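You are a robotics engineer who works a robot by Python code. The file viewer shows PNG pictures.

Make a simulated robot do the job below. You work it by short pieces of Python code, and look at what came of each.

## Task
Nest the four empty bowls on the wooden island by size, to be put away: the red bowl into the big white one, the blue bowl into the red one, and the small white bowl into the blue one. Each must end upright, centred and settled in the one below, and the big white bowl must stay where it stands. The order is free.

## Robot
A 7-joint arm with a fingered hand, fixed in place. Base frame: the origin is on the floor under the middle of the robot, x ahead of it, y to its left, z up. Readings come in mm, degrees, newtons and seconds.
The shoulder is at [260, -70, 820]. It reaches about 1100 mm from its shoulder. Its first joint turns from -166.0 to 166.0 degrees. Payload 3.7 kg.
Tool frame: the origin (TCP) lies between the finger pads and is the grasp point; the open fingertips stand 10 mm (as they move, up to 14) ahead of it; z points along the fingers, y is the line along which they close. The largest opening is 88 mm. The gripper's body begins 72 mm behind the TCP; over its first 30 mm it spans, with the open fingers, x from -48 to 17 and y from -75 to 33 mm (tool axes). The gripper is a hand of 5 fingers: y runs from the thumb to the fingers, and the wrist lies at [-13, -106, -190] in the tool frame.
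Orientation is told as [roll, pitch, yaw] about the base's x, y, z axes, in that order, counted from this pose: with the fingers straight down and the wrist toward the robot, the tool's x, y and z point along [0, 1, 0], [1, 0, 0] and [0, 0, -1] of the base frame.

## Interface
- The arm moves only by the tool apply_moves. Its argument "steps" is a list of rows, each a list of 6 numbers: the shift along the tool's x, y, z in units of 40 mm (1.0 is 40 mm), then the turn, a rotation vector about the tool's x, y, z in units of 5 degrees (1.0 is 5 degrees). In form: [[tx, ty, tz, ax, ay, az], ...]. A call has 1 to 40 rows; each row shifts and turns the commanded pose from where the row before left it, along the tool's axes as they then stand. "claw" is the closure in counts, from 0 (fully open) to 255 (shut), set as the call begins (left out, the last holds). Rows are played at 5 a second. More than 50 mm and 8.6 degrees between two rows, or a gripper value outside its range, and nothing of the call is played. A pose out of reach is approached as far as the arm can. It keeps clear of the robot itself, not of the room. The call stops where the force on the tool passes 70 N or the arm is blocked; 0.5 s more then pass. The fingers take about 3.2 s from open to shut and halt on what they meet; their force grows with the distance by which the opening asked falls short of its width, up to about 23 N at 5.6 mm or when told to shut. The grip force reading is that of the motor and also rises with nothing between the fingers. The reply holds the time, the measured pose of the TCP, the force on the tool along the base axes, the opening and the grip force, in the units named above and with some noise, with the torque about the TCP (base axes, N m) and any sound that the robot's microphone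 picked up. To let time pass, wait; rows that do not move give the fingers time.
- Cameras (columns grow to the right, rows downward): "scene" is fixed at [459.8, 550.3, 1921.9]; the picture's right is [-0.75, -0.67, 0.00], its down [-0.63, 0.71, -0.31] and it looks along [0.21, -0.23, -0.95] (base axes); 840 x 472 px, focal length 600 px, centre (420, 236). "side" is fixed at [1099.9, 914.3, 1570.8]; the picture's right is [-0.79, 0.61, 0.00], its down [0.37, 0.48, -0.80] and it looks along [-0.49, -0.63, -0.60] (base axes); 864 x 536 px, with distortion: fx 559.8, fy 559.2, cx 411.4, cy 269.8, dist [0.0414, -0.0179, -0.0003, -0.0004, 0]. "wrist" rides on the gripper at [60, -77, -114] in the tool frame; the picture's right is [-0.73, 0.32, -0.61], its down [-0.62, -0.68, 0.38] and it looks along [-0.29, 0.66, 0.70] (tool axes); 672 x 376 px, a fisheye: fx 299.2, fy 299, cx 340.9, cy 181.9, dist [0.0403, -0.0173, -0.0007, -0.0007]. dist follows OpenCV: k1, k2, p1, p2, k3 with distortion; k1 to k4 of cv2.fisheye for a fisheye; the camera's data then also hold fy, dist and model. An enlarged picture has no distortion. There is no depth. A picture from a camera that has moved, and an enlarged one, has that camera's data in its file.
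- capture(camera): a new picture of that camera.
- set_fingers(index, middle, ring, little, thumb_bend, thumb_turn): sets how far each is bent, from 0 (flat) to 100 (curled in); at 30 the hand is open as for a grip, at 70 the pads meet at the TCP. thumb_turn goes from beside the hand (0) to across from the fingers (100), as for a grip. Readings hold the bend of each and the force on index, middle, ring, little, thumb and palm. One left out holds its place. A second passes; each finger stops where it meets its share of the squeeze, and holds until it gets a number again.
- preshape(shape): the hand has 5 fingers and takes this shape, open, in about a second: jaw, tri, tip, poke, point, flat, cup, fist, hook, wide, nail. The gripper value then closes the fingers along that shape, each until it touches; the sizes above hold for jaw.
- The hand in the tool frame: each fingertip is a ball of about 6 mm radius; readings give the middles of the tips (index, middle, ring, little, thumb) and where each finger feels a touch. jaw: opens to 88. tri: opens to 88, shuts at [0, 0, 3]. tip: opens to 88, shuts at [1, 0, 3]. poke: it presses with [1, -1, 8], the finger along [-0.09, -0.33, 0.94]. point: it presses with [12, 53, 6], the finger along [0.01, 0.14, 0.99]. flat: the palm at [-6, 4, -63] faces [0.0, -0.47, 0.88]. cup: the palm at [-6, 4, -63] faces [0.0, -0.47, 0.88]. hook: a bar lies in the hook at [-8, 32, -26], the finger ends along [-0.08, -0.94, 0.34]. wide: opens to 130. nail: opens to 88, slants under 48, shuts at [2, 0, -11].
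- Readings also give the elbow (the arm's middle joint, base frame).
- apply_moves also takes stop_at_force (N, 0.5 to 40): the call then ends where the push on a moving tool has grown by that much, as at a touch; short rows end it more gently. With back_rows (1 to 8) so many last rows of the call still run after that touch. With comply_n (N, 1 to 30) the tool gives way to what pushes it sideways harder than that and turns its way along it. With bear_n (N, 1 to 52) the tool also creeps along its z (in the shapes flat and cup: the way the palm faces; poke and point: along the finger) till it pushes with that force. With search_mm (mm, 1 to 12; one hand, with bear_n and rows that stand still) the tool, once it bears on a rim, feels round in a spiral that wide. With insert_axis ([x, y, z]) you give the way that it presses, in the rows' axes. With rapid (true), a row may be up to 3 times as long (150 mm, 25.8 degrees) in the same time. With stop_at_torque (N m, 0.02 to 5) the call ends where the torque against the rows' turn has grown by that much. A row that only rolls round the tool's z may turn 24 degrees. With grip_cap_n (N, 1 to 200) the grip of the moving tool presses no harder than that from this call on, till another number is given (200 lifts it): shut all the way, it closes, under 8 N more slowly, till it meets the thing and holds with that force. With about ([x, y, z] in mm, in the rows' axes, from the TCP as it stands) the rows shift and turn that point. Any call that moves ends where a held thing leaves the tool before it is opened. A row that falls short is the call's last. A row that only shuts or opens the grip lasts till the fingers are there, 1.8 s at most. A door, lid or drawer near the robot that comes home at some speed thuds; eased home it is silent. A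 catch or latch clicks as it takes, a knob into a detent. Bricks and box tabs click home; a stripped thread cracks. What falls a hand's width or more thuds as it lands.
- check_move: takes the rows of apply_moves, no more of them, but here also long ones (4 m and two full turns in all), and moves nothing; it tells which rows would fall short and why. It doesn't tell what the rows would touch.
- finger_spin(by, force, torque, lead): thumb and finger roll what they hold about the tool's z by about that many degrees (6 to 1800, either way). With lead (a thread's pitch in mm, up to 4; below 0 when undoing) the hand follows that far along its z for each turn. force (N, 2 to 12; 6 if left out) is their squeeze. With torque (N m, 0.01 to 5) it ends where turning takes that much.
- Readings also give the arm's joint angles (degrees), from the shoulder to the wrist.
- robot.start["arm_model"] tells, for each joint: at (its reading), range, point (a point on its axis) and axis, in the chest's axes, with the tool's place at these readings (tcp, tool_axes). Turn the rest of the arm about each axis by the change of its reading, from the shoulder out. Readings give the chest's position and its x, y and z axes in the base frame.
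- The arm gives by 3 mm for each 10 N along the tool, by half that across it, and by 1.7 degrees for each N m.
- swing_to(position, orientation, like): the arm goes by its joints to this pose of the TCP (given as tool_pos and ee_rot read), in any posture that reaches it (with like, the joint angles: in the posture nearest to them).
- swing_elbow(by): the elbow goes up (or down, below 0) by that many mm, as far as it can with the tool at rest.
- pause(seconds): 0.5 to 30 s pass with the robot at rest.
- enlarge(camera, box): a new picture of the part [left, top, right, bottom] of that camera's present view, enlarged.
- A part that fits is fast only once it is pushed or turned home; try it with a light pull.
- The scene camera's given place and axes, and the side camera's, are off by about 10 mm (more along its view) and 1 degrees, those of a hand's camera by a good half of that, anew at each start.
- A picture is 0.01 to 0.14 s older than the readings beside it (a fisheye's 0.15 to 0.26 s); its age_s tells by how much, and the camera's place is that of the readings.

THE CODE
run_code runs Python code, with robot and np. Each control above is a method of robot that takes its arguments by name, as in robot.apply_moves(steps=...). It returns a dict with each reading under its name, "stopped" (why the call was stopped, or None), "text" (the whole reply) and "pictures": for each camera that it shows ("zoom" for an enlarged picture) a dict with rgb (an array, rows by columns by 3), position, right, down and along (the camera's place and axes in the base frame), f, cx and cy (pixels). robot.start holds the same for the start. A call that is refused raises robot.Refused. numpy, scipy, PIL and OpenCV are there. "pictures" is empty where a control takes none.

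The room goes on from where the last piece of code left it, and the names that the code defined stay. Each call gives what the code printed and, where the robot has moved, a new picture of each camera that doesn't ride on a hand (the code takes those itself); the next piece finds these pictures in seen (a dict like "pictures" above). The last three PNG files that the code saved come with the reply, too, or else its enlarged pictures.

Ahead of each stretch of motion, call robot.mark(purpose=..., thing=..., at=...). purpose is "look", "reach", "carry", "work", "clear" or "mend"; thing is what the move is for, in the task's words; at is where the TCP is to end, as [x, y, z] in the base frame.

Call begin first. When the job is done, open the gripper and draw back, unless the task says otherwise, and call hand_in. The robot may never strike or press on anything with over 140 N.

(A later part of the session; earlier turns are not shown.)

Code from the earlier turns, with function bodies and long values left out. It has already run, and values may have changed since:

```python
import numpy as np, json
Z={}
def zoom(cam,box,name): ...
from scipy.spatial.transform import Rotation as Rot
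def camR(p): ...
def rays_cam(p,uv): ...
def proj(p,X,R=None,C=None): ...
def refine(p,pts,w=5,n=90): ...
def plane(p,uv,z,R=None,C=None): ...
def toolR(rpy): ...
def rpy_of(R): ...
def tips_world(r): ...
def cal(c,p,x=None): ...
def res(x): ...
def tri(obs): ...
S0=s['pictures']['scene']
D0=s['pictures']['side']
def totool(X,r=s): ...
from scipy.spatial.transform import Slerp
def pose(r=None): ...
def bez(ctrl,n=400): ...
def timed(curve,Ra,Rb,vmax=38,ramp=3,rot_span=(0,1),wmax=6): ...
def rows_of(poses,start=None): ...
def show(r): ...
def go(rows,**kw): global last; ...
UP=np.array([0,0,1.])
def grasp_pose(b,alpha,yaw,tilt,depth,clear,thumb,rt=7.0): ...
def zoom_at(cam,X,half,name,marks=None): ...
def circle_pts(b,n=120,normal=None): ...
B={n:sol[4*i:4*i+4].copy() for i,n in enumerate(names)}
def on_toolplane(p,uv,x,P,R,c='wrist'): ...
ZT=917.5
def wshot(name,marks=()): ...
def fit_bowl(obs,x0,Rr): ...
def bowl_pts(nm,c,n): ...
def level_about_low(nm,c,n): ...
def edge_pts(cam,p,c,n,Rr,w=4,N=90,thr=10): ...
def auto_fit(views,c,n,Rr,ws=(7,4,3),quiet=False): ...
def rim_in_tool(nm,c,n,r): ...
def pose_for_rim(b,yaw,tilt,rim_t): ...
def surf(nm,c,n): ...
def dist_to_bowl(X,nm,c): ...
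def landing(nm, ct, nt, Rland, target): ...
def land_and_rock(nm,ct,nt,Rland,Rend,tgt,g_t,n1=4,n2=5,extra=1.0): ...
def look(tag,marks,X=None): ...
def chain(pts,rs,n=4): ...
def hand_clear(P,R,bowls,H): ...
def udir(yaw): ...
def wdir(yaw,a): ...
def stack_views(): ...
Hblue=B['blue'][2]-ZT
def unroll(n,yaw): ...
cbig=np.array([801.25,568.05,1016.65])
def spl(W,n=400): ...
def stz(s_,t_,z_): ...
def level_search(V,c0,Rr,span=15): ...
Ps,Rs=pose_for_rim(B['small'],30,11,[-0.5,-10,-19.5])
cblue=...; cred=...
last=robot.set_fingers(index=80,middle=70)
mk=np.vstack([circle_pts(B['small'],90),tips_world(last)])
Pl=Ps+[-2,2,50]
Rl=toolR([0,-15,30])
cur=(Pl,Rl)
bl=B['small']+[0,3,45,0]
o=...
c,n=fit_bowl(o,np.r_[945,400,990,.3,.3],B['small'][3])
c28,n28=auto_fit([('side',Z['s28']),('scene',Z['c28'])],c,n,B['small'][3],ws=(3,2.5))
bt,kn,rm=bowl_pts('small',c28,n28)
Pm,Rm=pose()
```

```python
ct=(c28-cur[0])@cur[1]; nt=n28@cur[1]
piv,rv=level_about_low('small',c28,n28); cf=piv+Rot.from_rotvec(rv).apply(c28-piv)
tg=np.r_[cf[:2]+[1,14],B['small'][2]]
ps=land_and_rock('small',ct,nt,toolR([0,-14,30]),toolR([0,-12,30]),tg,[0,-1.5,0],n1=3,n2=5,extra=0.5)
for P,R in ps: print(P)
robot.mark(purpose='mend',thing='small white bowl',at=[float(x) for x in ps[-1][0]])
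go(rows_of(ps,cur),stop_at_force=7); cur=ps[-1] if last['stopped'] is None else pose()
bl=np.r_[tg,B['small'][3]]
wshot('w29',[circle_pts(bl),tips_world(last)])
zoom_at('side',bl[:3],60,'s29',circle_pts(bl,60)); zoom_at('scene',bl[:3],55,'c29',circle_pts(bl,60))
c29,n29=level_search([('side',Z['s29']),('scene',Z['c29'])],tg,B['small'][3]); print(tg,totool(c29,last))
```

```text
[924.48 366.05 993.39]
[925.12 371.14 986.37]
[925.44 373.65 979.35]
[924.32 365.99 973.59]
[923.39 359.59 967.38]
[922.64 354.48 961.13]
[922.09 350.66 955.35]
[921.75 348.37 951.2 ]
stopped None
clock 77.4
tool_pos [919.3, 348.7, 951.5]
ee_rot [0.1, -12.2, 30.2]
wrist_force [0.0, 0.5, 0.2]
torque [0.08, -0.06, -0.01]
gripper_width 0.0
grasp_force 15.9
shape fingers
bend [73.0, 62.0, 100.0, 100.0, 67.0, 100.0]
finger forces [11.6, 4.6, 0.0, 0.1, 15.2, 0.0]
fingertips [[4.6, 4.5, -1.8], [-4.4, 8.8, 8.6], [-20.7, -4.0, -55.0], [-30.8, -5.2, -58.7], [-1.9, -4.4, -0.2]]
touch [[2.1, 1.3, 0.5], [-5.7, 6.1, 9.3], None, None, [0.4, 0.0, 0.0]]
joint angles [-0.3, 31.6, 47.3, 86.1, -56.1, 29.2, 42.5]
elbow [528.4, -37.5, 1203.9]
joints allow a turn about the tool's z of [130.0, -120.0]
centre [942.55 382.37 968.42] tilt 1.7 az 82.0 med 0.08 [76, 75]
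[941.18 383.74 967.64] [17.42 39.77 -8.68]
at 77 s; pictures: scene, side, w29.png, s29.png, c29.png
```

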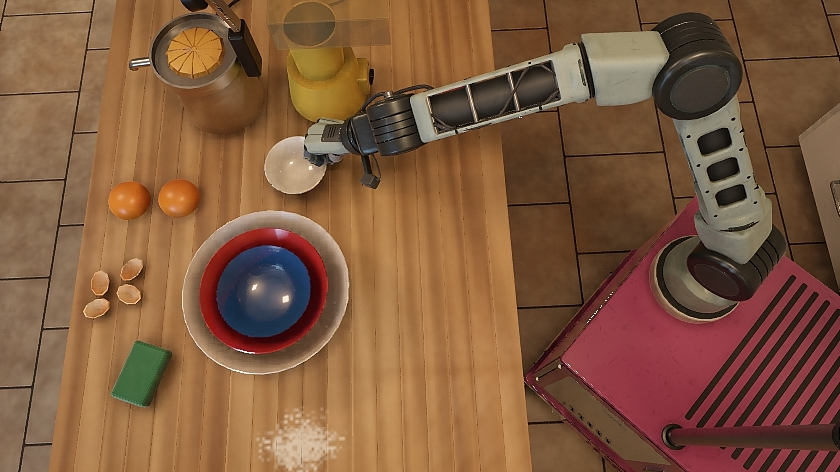

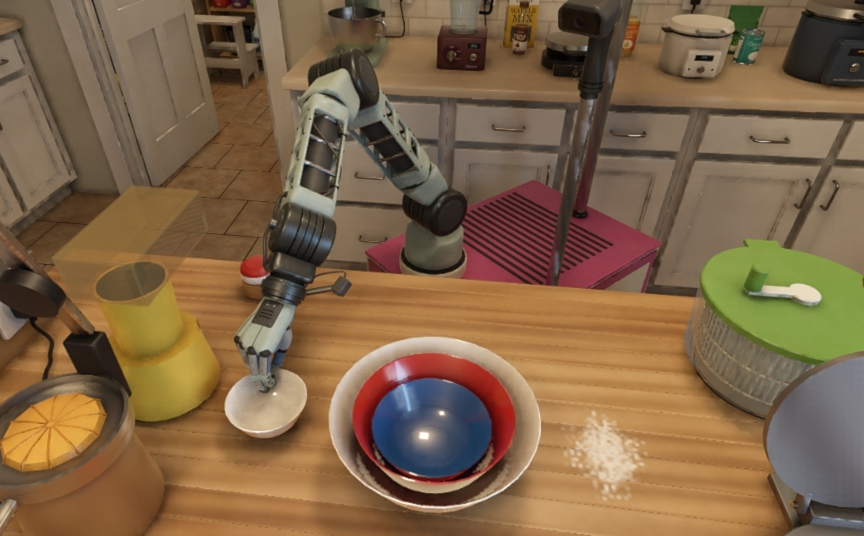

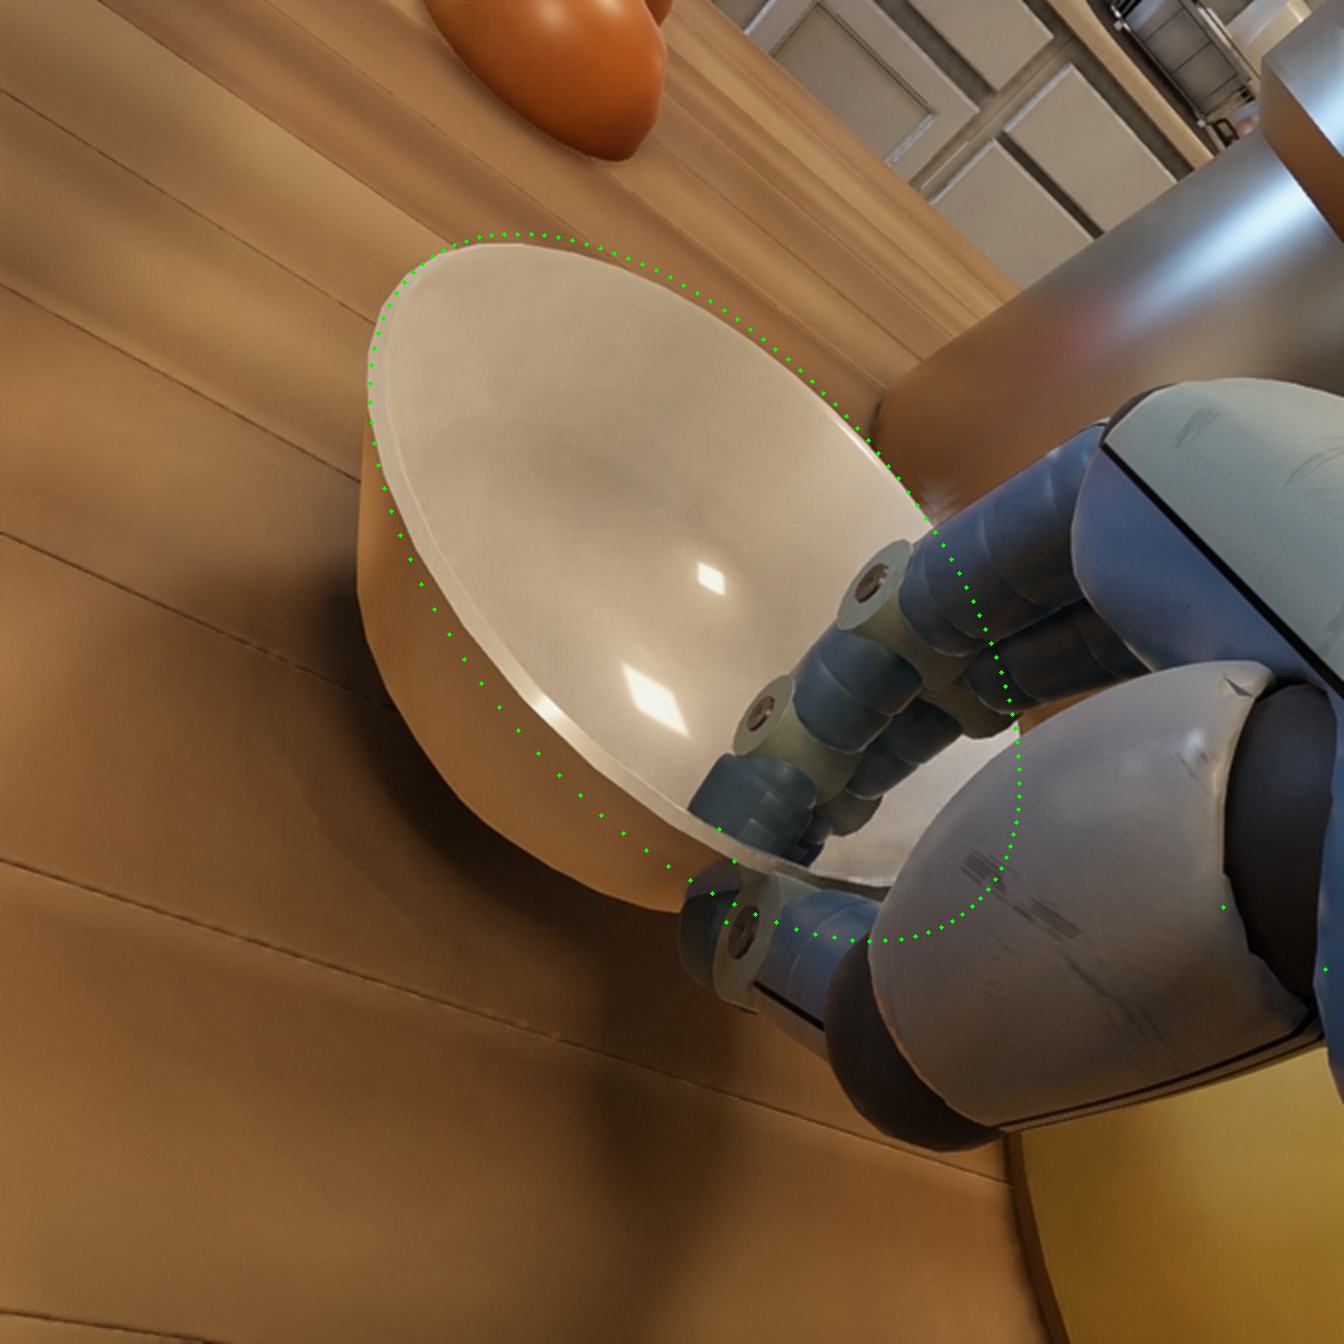

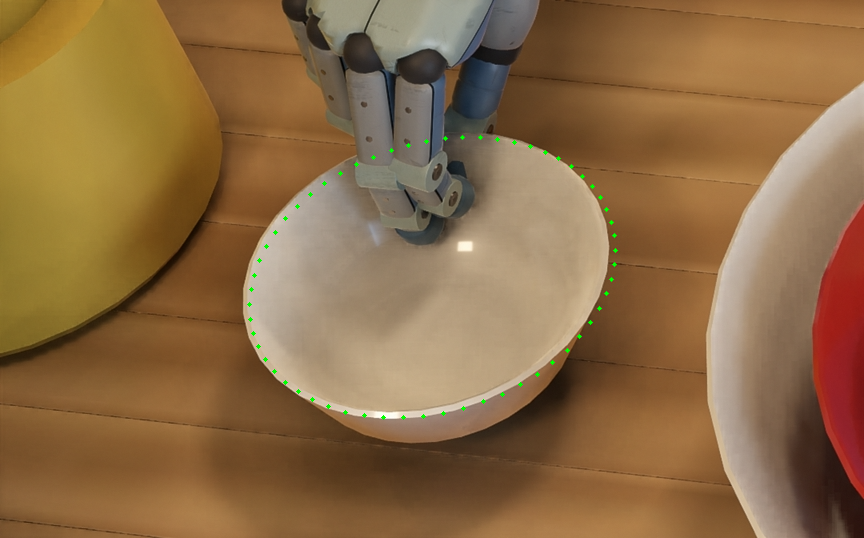

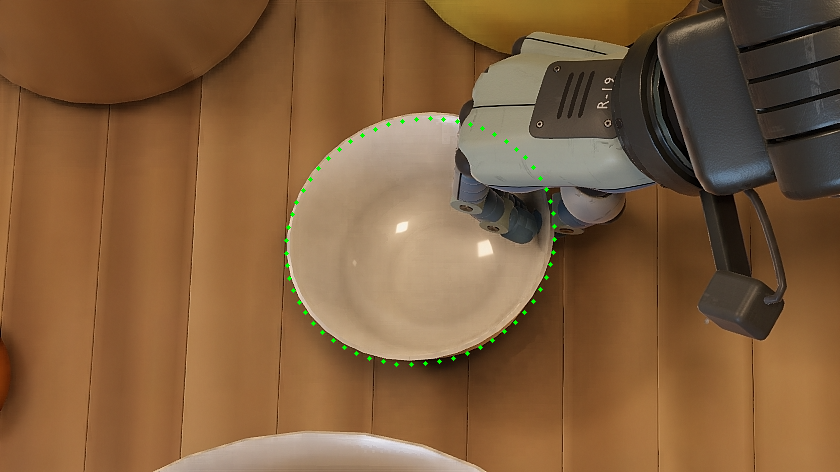

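```python
last=robot.set_fingers(index=60,middle=58); show(last)
def small_now(c0,span=10):
    V=[]
    for cam,half in (('side',60),('scene',55)):
        p0=S0 if cam=='scene' else D0; c=proj(p0,c0,*cal(cam,p0))[0]
        V.append((cam,robot.enlarge(camera=cam,box=[int(c[0]-half*1.5),int(c[1]-half),int(c[0]+half*1.5),int(c[1]+half)])['pictures']['zoom']))
    return level_search(V,np.r_[c0[:2],B['small'][2]],B['small'][3],span)[0]
c30=small_now(c29)
last=robot.set_fingers(thumb_bend=54); show(last)
c30=small_now(c30)
wshot('w30',[circle_pts(np.r_[c30,B['small'][3]]),tips_world(last)]);
```

```text
stopped None
clock 78.6
tool_pos [919.2, 347.8, 950.2]
ee_rot [-0.1, -11.6, 30.2]
wrist_force [0.4, 0.0, -0.2]
mean force [-0.16, -0.37, 0.11]
torque [0.01, -0.03, 0.04]
gripper_width 8.5
grasp_force 0.1
shape fingers
bend [61.0, 56.0, 100.0, 100.0, 65.0, 100.0]
finger forces [0.0, 0.0, 0.0, 0.0, 0.4, 0.0]
fingertips [[5.5, 18.4, 1.0], [-5.0, 17.6, 7.3], [-20.7, -4.0, -55.0], [-30.8, -5.2, -58.7], [-2.5, -4.9, 1.4]]
touch [None, None, None, None, [1.4, -0.4, 1.0]]
joint angles [-0.2, 31.9, 47.6, 85.7, -55.6, 30.0, 41.8]
elbow [532.2, -39.0, 1200.7]
centre [944.07 383.42 967.73] tilt 0.2 az 58.0 med 0.09 [82, 77]
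stopped None
clock 79.6
tool_pos [919.2, 347.9, 950.4]
ee_rot [-0.1, -11.6, 30.2]
wrist_force [-0.1, 0.4, -0.3]
mean force [-0.24, 0.03, -0.13]
torque [-0.04, 0.03, 0.0]
gripper_width 26.4
grasp_force 0.1
shape fingers
bend [60.0, 57.0, 100.0, 100.0, 57.0, 100.0]
finger forces [0.0, 0.3, 0.1, 0.0, 0.0, 0.0]
fingertips [[4.6, 17.1, 3.0], [-8.6, 20.7, 4.0], [-20.7, -4.0, -55.0], [-30.8, -5.2, -58.7], [-3.8, -22.7, 1.9]]
joint angles [-0.2, 31.9, 47.6, 85.6, -55.6, 30.1, 41.7]
elbow [532.2, -39.0, 1200.7]
centre [944.03 383.29 967.71] tilt 0.0 az 129.0 med 0.1 [81, 75]
at 80 s; pictures: scene, side, w30.png
```

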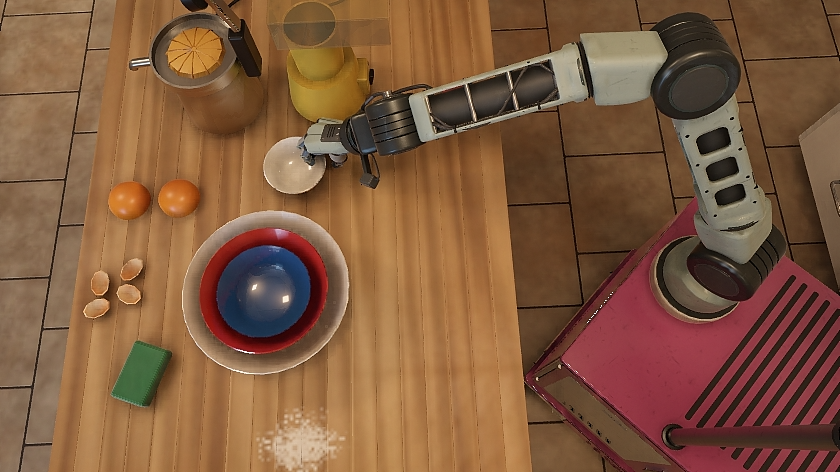

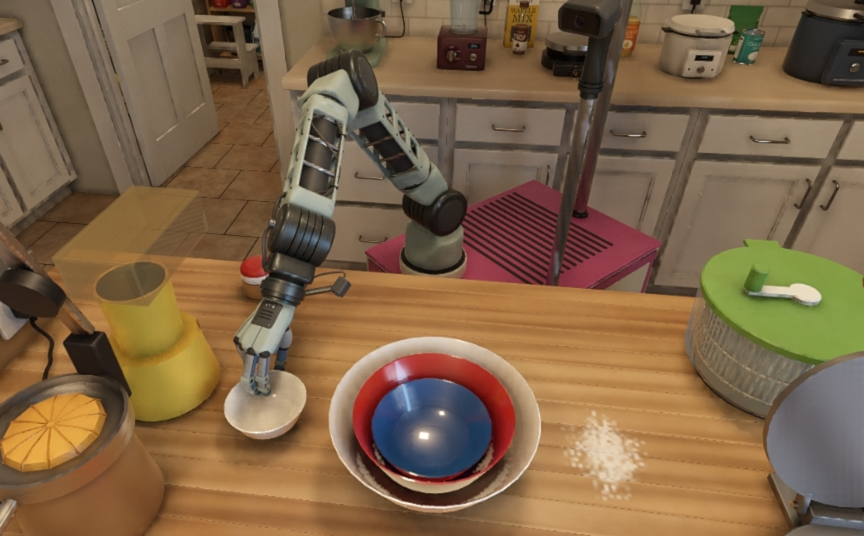

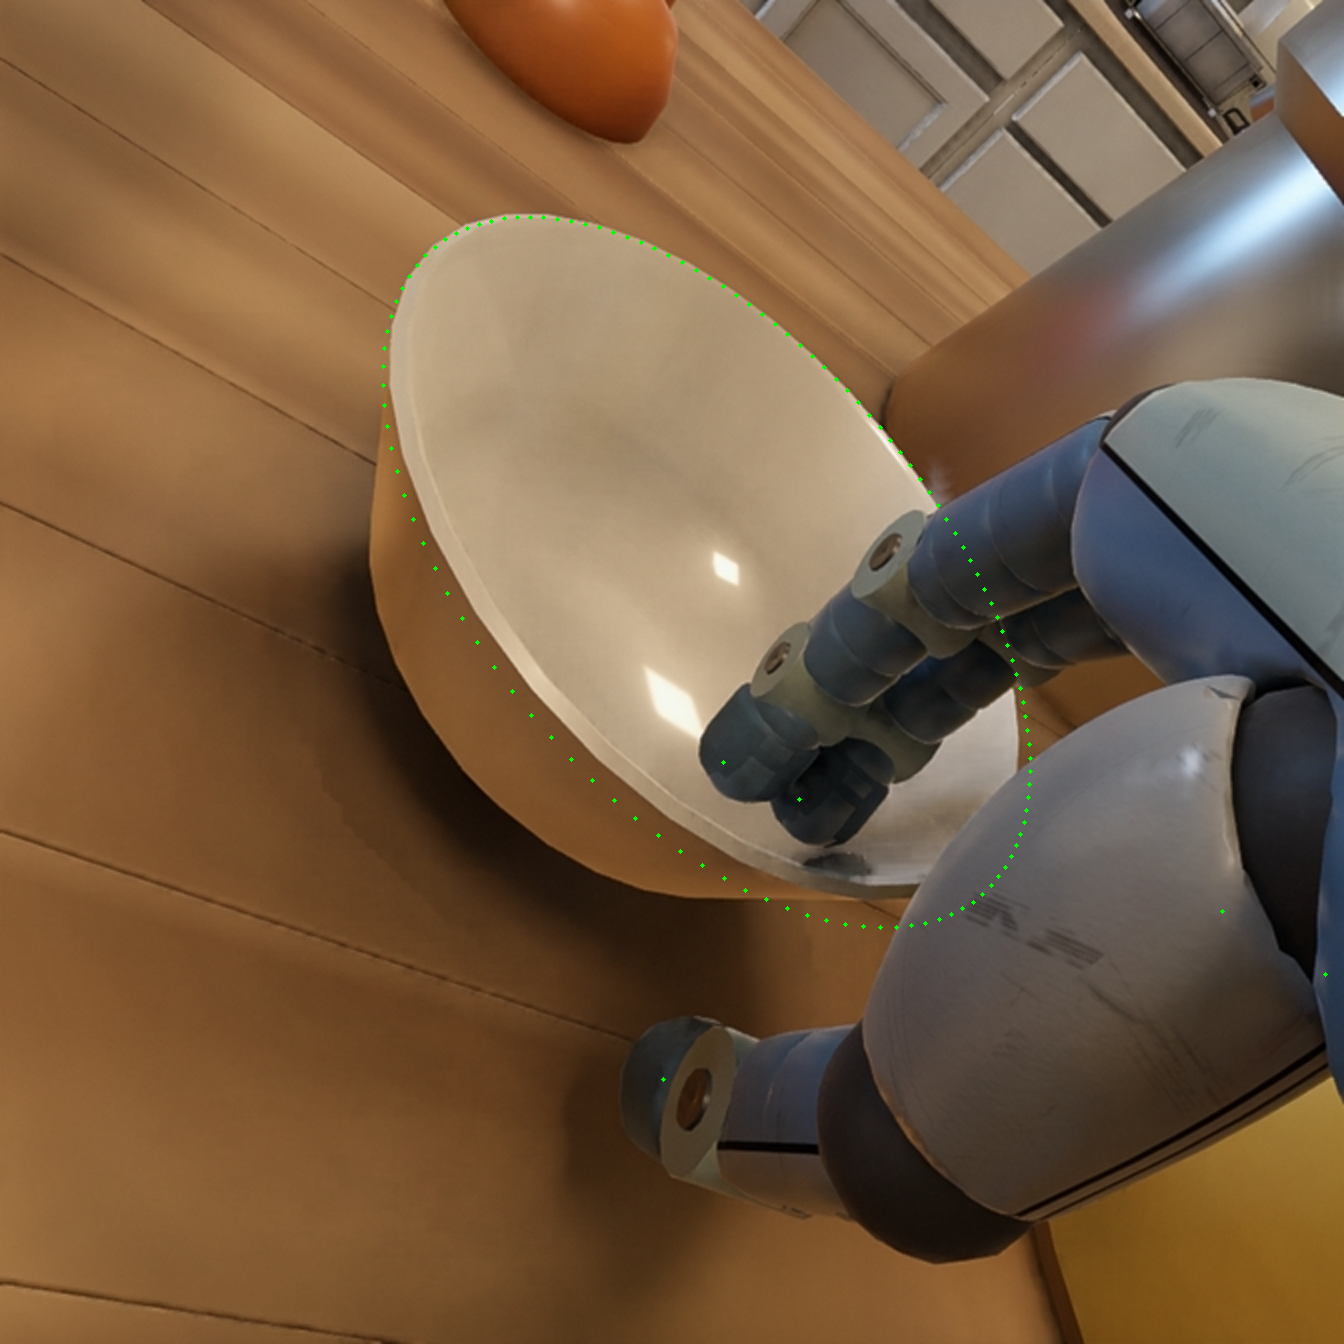

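```python
cur=pose(); bs=np.r_[c30[:2],B['small'][2:]]
Ps2,Rs2=pose_for_rim(bs,30,12,[-1,-25,-27.5]); print(cur[0],Ps2)
robot.mark(purpose='mend',thing='small white bowl',at=[float(x) for x in Ps2])
go(rows_of(timed(bez([cur[0],Ps2]),cur[1],Rs2,vmax=8,ramp=2),cur)); cur=(Ps2,Rs2)
last=robot.set_fingers(index=81,middle=82); show(last)
if last['bend'][0]>=78 and last['bend'][1]>=78:
    last=robot.set_fingers(thumb_bend=80); show(last)
mk=np.vstack([circle_pts(bs,90),tips_world(last)])
wshot('w31',[mk]); zoom_at('side',bs[:3]+[0,0,10],60,'s31',mk); zoom_at('scene',bs[:3],55,'c31',mk);
```

```text
[919.2 347.9 950.4] [922.35 371.92 945.94]
stopped None
clock 81.4
tool_pos [925.0, 373.0, 945.8]
ee_rot [0.2, -12.1, 29.6]
wrist_force [0.1, 0.2, -0.7]
torque [-0.02, 0.02, 0.01]
gripper_width 27.3
grasp_force 0.2
shape fingers
bend [60.0, 56.0, 100.0, 100.0, 55.0, 100.0]
finger forces [0.1, 0.0, 0.1, 0.0, 0.1, 0.0]
fingertips [[4.6, 17.1, 3.0], [-10.0, 21.0, 4.1], [-20.7, -4.0, -55.0], [-30.8, -5.2, -58.7], [-3.2, -24.9, 2.7]]
joint angles [-3.8, 33.9, 46.3, 83.0, -58.5, 31.3, 45.0]
elbow [540.5, -21.6, 1192.8]
joints allow a turn about the tool's z of [120.0, -120.0]
stopped None
clock 82.7
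tool_pos [924.9, 373.3, 946.1]
ee_rot [0.1, -12.1, 29.7]
wrist_force [0.3, 0.3, -0.2]
mean force [0.08, 0.1, -0.16]
torque [-0.03, -0.02, 0.04]
gripper_width 6.2
grasp_force 1.3
shape fingers
bend [79.0, 81.0, 100.0, 100.0, 58.0, 100.0]
finger forces [0.1, 1.4, 0.0, 0.0, 1.0, 0.0]
fingertips [[4.0, -10.0, -11.2], [-8.5, -9.7, -15.4], [-20.7, -4.0, -55.0], [-30.8, -5.2, -58.7], [0.0, -25.9, 3.3]]
touch [None, [-12.3, -14.6, -12.3], None, None, [3.4, -24.7, -22.8]]
joint angles [-3.8, 33.8, 46.3, 83.0, -58.6, 31.3, 45.0]
elbow [540.5, -21.6, 1192.8]
stopped None
clock 83.7
tool_pos [924.6, 373.2, 945.4]
ee_rot [0.1, -12.0, 29.6]
wrist_force [-0.1, -0.4, 1.2]
mean force [-0.02, 0.24, 0.57]
torque [-0.03, 0.04, 0.0]
gripper_width 3.4
grasp_force 22.8
shape fingers
bend [80.0, 82.0, 100.0, 100.0, 42.0, 100.0]
finger forces [13.6, 9.8, 0.1, 0.0, 21.8, 0.1]
fingertips [[4.4, -9.5, -11.8], [-8.2, -9.4, -17.2], [-20.7, -4.0, -55.0], [-30.8, -5.2, -58.7], [-0.7, -18.8, 2.8]]
touch [[7.5, -13.2, -5.6], [-11.3, -14.2, -14.8], None, None, [0.0, -15.2, 1.9]]
joint angles [-3.8, 33.9, 46.3, 83.1, -58.5, 31.3, 45.0]
elbow [540.5, -21.6, 1192.8]
at 84 s; pictures: scene, side, w31.png, s31.png, c31.png
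```

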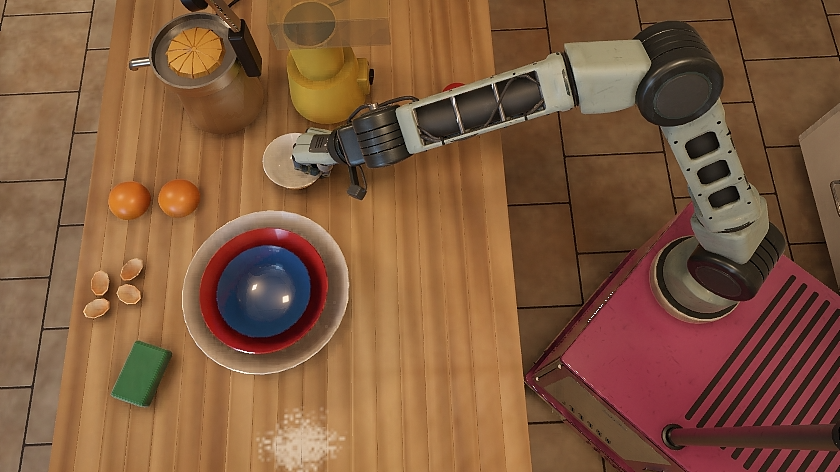

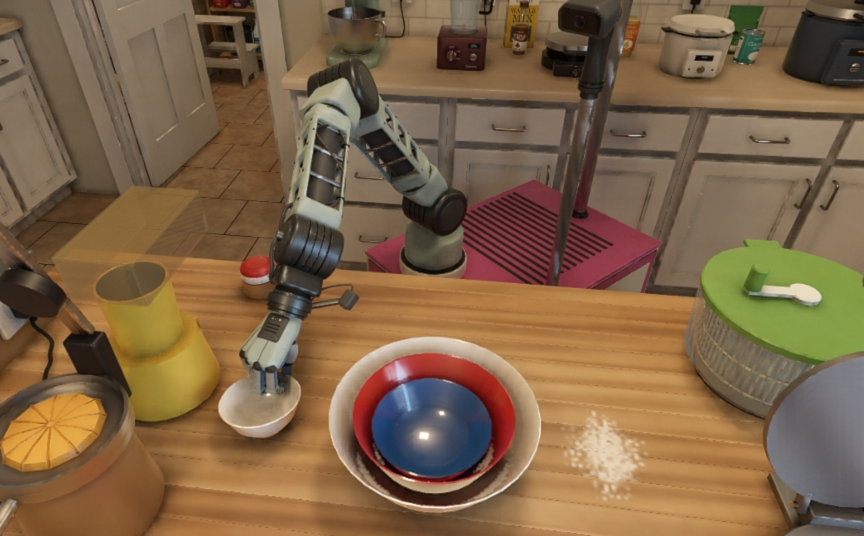

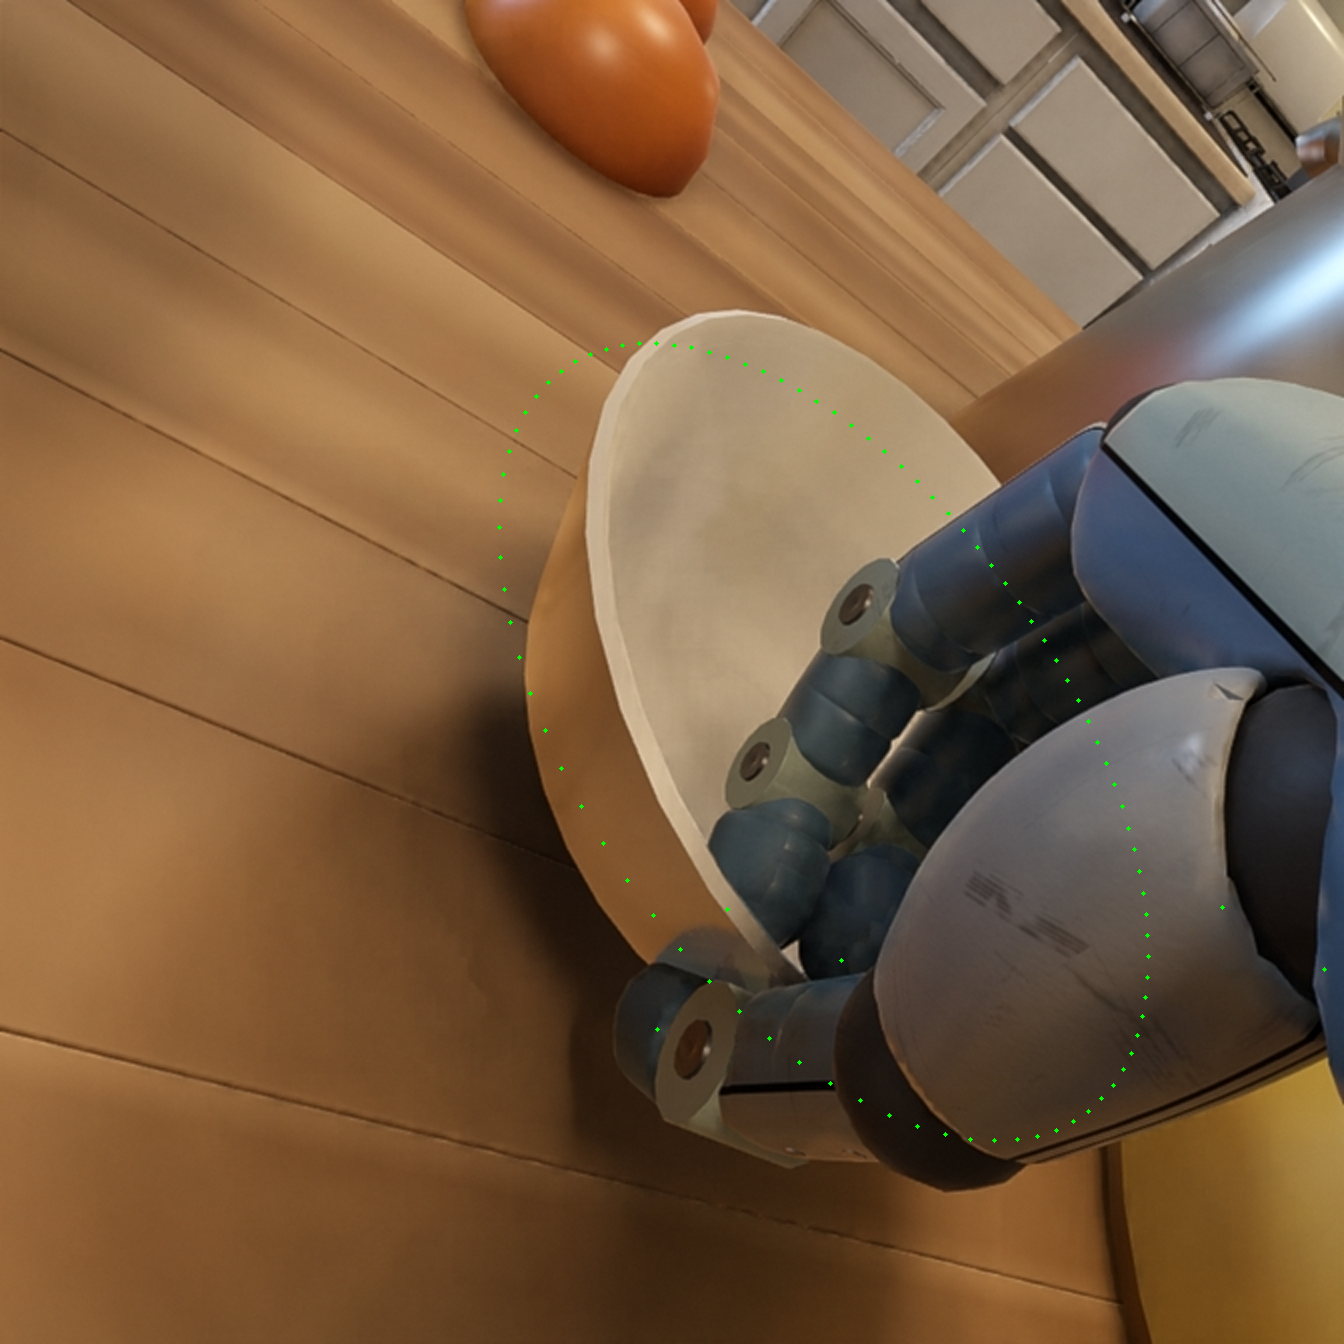

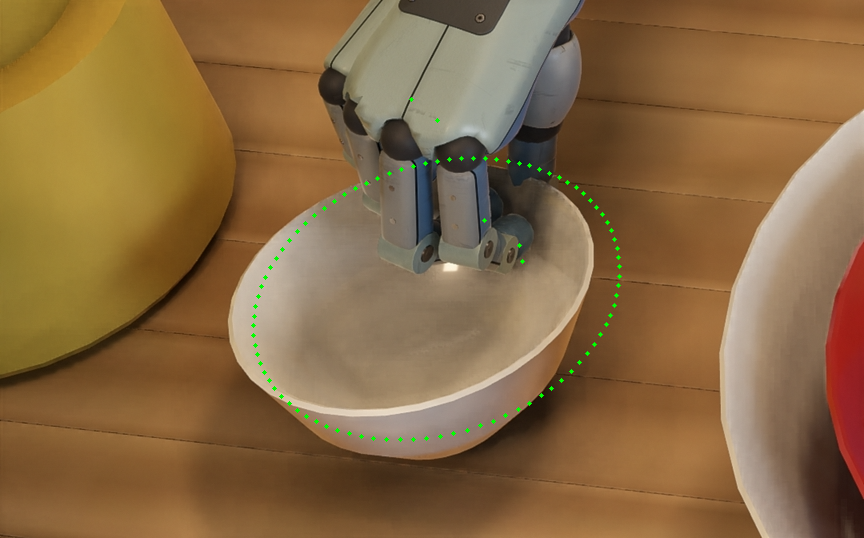

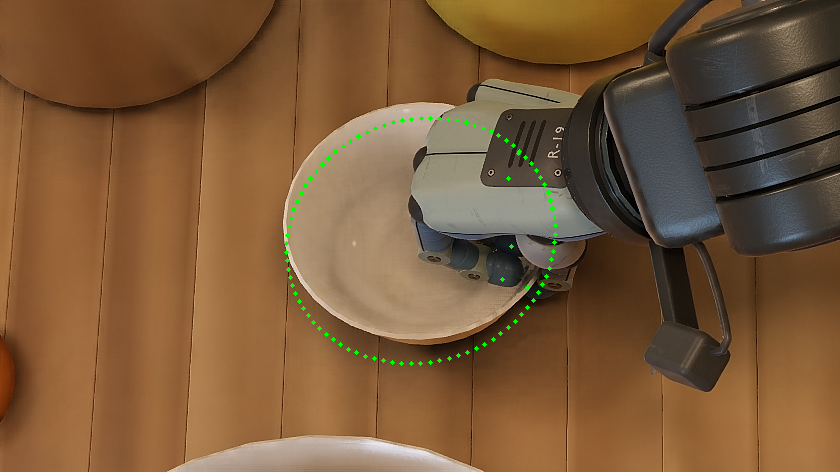

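```python
o=[('side',Z['s31'],[(229,320),(243,272),(290,220),(355,184),(545,179),(580,212),(594,260),(570,325),(500,385),(370,416),(290,399),(245,362)]),
    ('scene',Z['c31'],[(283,225),(298,170),(345,121),(410,103),(520,297),(470,332),(415,340),(345,321),(298,277)])]
c,n=fit_bowl(o,np.r_[948,378,969,0,0],B['small'][3])
c31,n31=auto_fit([('side',Z['s31']),('scene',Z['c31'])],c,n,B['small'][3],ws=(3,2.5))
cur=pose()
ct=(c31-cur[0])@cur[1]; nt=n31@cur[1]; print(ct,nt,rim_in_tool('small',c31,n31,last))
Hs=B['small'][2]-ZT
tgt=np.r_[cblue[:2],cblue[2]-Hblue+10+Hs]+1.0*udir(30)
Rland=toolR([0,-10,30])
Ph=tgt-Rland@ct+[0,0,30]; Pa=cur[0]; hi=1135
ctrl=[Pa,np.r_[Pa[:2],hi-55],np.r_[(.7*Pa+.3*Ph)[:2],hi-20],np.r_[Ph[:2],hi],Ph]
ps=timed(bez(ctrl),cur[1],Rland,vmax=28,ramp=4)
cl=[min(dist_to_bowl(surf('small',P+R@ct,R@nt),nm,c).min() for nm,c in (('big',cbig),('red',cred),('blue',cblue))) for P,R in ps]
camH=np.array([[60,-77,-114,28.]])
print(np.round(cl,0)); print([round(P[2]) for P,R in ps]); cc=[min(hand_clear(P,R,[('big',cbig)],camH)) for P,R in ps]; print(cc)
chk=robot.check_move(steps=rows_of(ps,cur))['text']; print(chk)
if min(cl[:-5])>22 and min(cl)>10 and min(cc)>20 and 'every row is in reach' in chk:
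    robot.mark(purpose='carry',thing='small white bowl',at=[float(x) for x in Ph])
    go(rows_of(ps,cur)); cur=ps[-1]
    cp,np_=cur[0]+cur[1]@ct,cur[1]@nt
    V=look('32',np.vstack([circle_pts(np.r_[cp,B['small'][3]],60,normal=np_),circle_pts(np.r_[cblue,B['blue'][3]],60)]))
    print(cur[0],cp); c32,n32=auto_fit(V,cp,np_,B['small'][3],ws=(10,6,3))
```

```text
centre [948.84 377.83 970.37] normal [-0.04 -0.1   0.99] tilt 6.4 az -113.0 cost 0.41
centre [949.28 377.58 970.11] tilt 6.8 az -106.0 med 0.1 [78, 70]
[ -8.35  28.25 -19.27] [-0.08  0.12 -0.99] [ -0.11 -25.26 -26.6 ]
[69. 65. 57. 53. 53. 49. 44. 44. 50. 53. 52. 49. 51. 46. 38. 30. 26. 25.]
[948, 958, 976, 1001, 1027, 1050, 1070, 1084, 1093, 1098, 1097, 1091, 1078, 1058, 1035, 1017, 1008, 1005]
[40.4, 44.6, 54.5, 70.7, 89.7, 107.8, 123.6, 136.5, 145.9, 151.2, 151.3, 145.2, 131.9, 111.7, 89.0, 71.3, 61.8, 59.1]
every row is in reach
fingertips at the last pose, as now bent (base frame): [[771.0, 565.0, 1015.0], [776.0, 554.0, 1021.0], [781.0, 542.0, 1058.0], [785.0, 532.0, 1062.0], [767.0, 558.0, 998.0]]
stopped None
clock 88.3
tool_pos [783.5, 565.0, 1004.2]
ee_rot [0.0, -10.4, 30.0]
wrist_force [-0.3, -0.3, -1.3]
torque [0.0, 0.03, 0.01]
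gripper_width 3.5
grasp_force 20.8
shape fingers
bend [80.0, 82.0, 100.0, 100.0, 42.0, 100.0]
finger forces [12.7, 8.2, 0.0, 0.0, 20.3, 0.0]
fingertips [[4.4, -9.5, -11.8], [-7.6, -10.0, -18.6], [-20.7, -4.0, -55.0], [-30.8, -5.2, -58.7], [-0.7, -18.8, 2.8]]
touch [[7.1, -13.1, -5.5], [-12.1, -16.0, -14.8], None, None, [0.2, -15.0, 2.6]]
joint angles [-29.2, 36.4, 44.0, 68.6, -62.0, 50.7, 55.3]
elbow [508.4, 102.6, 1180.1]
joints allow a turn about the tool's z of [70.0, -100.0]
[ 783.92  568.23 1004.89] [ 809.29  573.24 1028.77]
centre [ 812.81  570.61 1025.92] tilt 5.7 az -89.0 med 0.13 [79, 70]
at 88 s; pictures: scene, side, w32.png, s32.png, c32.png
```

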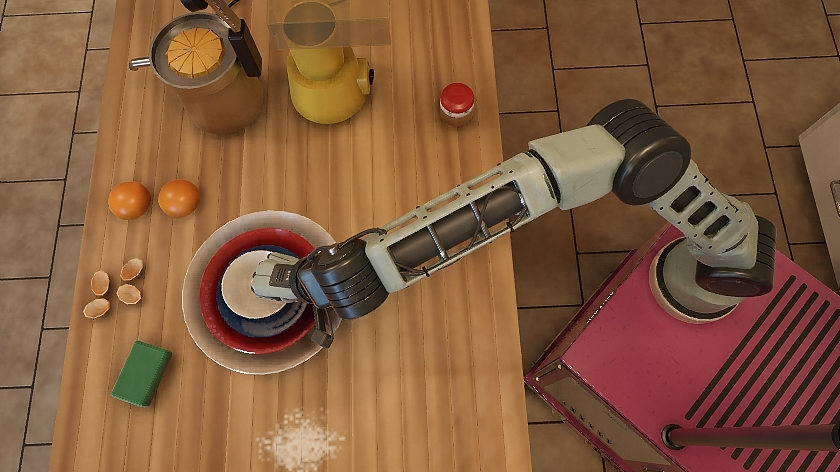

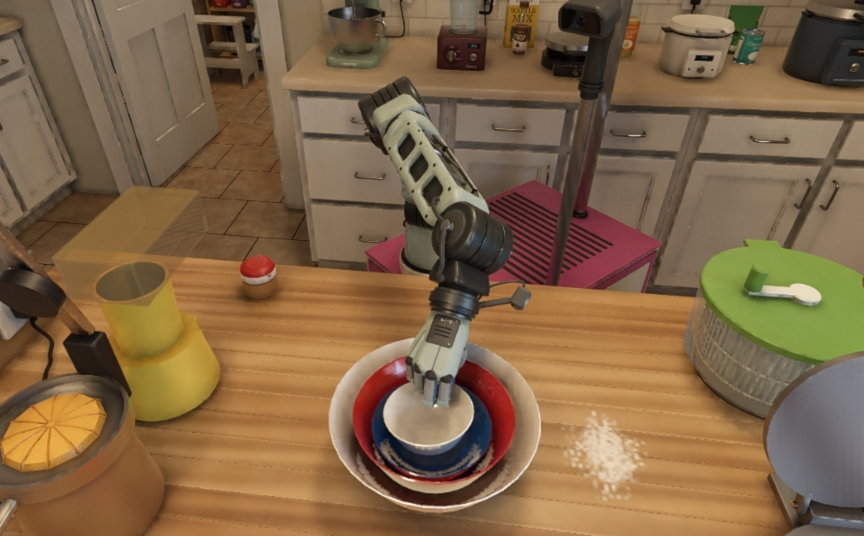

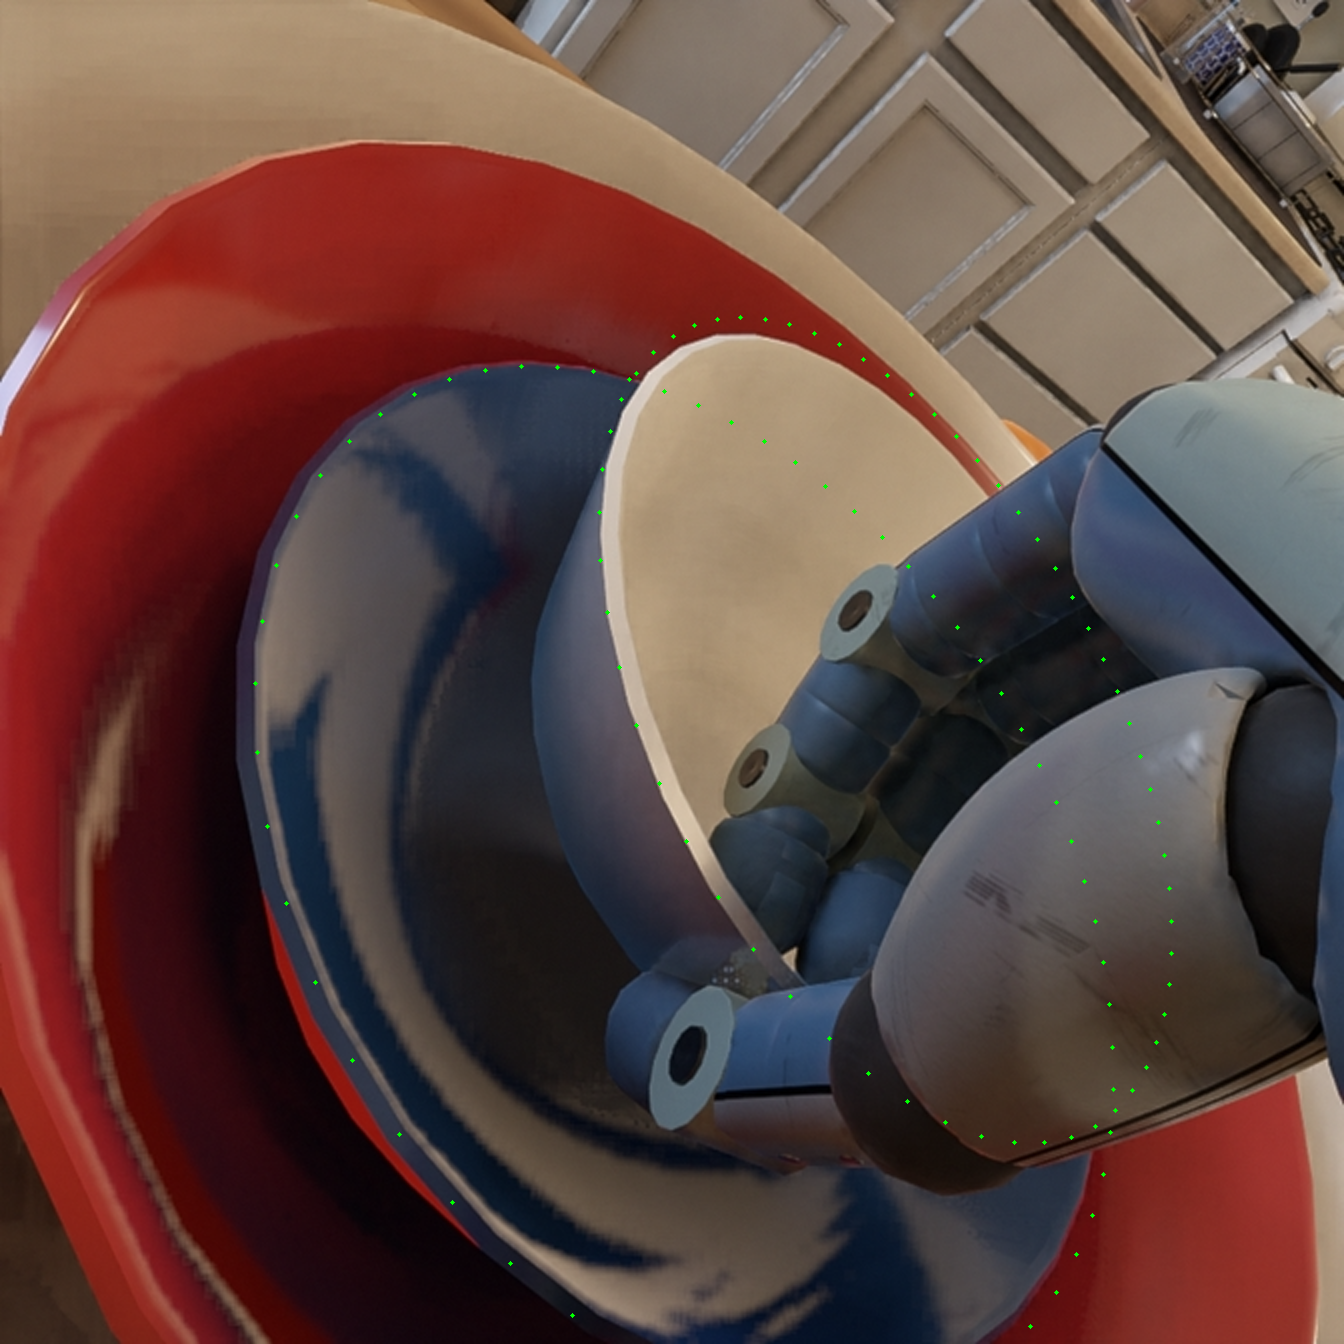

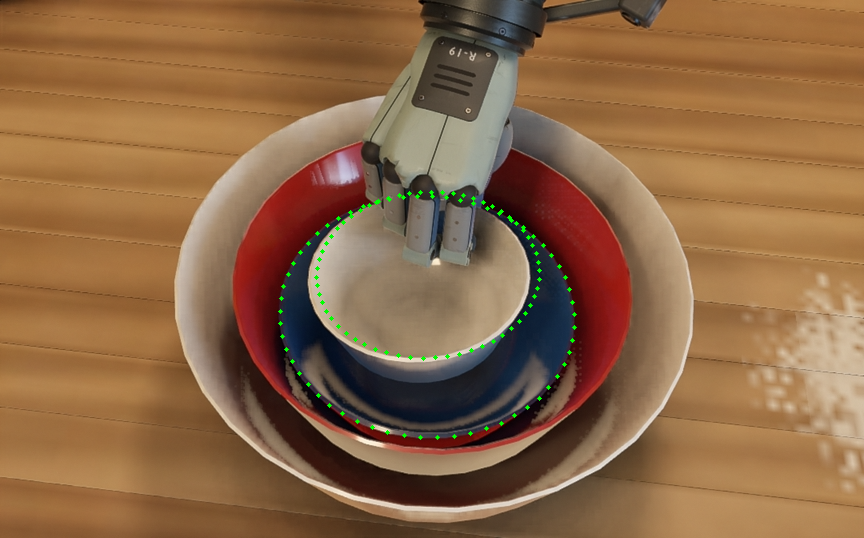

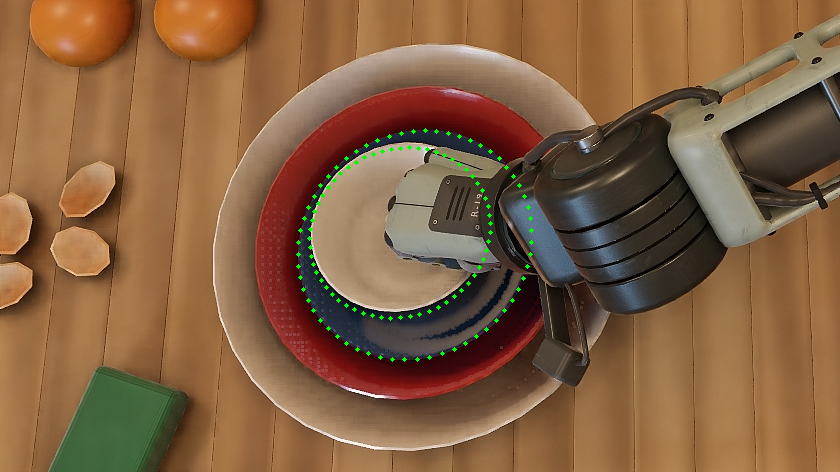

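```python
ct=(c32-cur[0])@cur[1]; nt=n32@cur[1]
ax=np.cross(n32,UP); Q=Rot.from_rotvec(ax/np.linalg.norm(ax)*np.arccos(n32[2])).as_matrix(); Rend=Q@cur[1]
sp=Slerp([0,1],Rot.from_matrix([cur[1],Rend])); ps=[]
for f in (0.12,0.29,0.46,0.62,0.75,0.85,0.93,1.0):
    g=min(1,f/0.65); g=1-(1-g)**1.5; R=sp(g).as_matrix()
    ps.append((c32+(tgt-[0,0,2]-c32)*[g,g,f]-R@ct,R))
print(ps[-1][0],rpy_of(Rend))
robot.mark(purpose='carry',thing='small white bowl',at=[float(x) for x in ps[-1][0]])
go(rows_of(ps,cur),stop_at_force=4); cur=ps[-1] if last['stopped'] is None else pose()
V=look('33',np.vstack([circle_pts(np.r_[tgt,B['small'][3]],60),circle_pts(np.r_[cblue,B['blue'][3]],60)]))
print(tgt)
csm,nsm=level_search(V,tgt,B['small'][3],6); cblue,nblue=level_search(V,cblue,B['blue'][3],6); cred,_=auto_fit(V,cred,UP,B['red'][3],ws=(3,))
```

```text
[780.42 568.79 976.05] [-4.98 -7.2  30.75]
stopped stopped in row 8: the force on the tool changed by as much as was asked; the commanded pose now lies on the row's line, as far along as the tool got
clock 90.7
tool_pos [777.7, 567.1, 977.7]
ee_rot [-5.1, -7.3, 30.8]
wrist_force [0.9, -0.3, -0.5]
torque [0.0, 0.01, 0.0]
gripper_width 3.5
grasp_force 21.8
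shape fingers
bend [80.0, 82.0, 100.0, 100.0, 42.0, 100.0]
finger forces [13.2, 8.8, 0.0, 0.0, 21.8, 0.1]
fingertips [[4.4, -9.5, -11.8], [-7.6, -10.0, -18.6], [-20.7, -4.0, -55.0], [-30.8, -5.2, -58.7], [-0.7, -18.8, 2.8]]
touch [[6.4, -12.6, -5.6], [-12.2, -15.8, -15.2], None, None, [0.1, -15.1, 1.9]]
joint angles [-31.0, 38.5, 44.0, 67.7, -63.8, 55.6, 53.3]
elbow [515.5, 117.5, 1167.0]
joints allow a turn about the tool's z of [70.0, -100.0]
stopped in row 8 the force on the tool changed by as much as was asked; the commanded pose now lies on the row's line, as far along as the tool got
[809.29 573.24 998.77]
centre [807.51 573.92 999.91] tilt 0.3 az 94.0 med 0.11 [76, 74]
centre [807.13 572.07 999.17] tilt 0.6 az 77.0 med 0.21 [75, 77]
centre [ 803.51  570.   1016.89] tilt 0.4 az -63.0 med 0.21 [81, 77]
at 91 s; pictures: scene, side, w33.png, s33.png, c33.png
```

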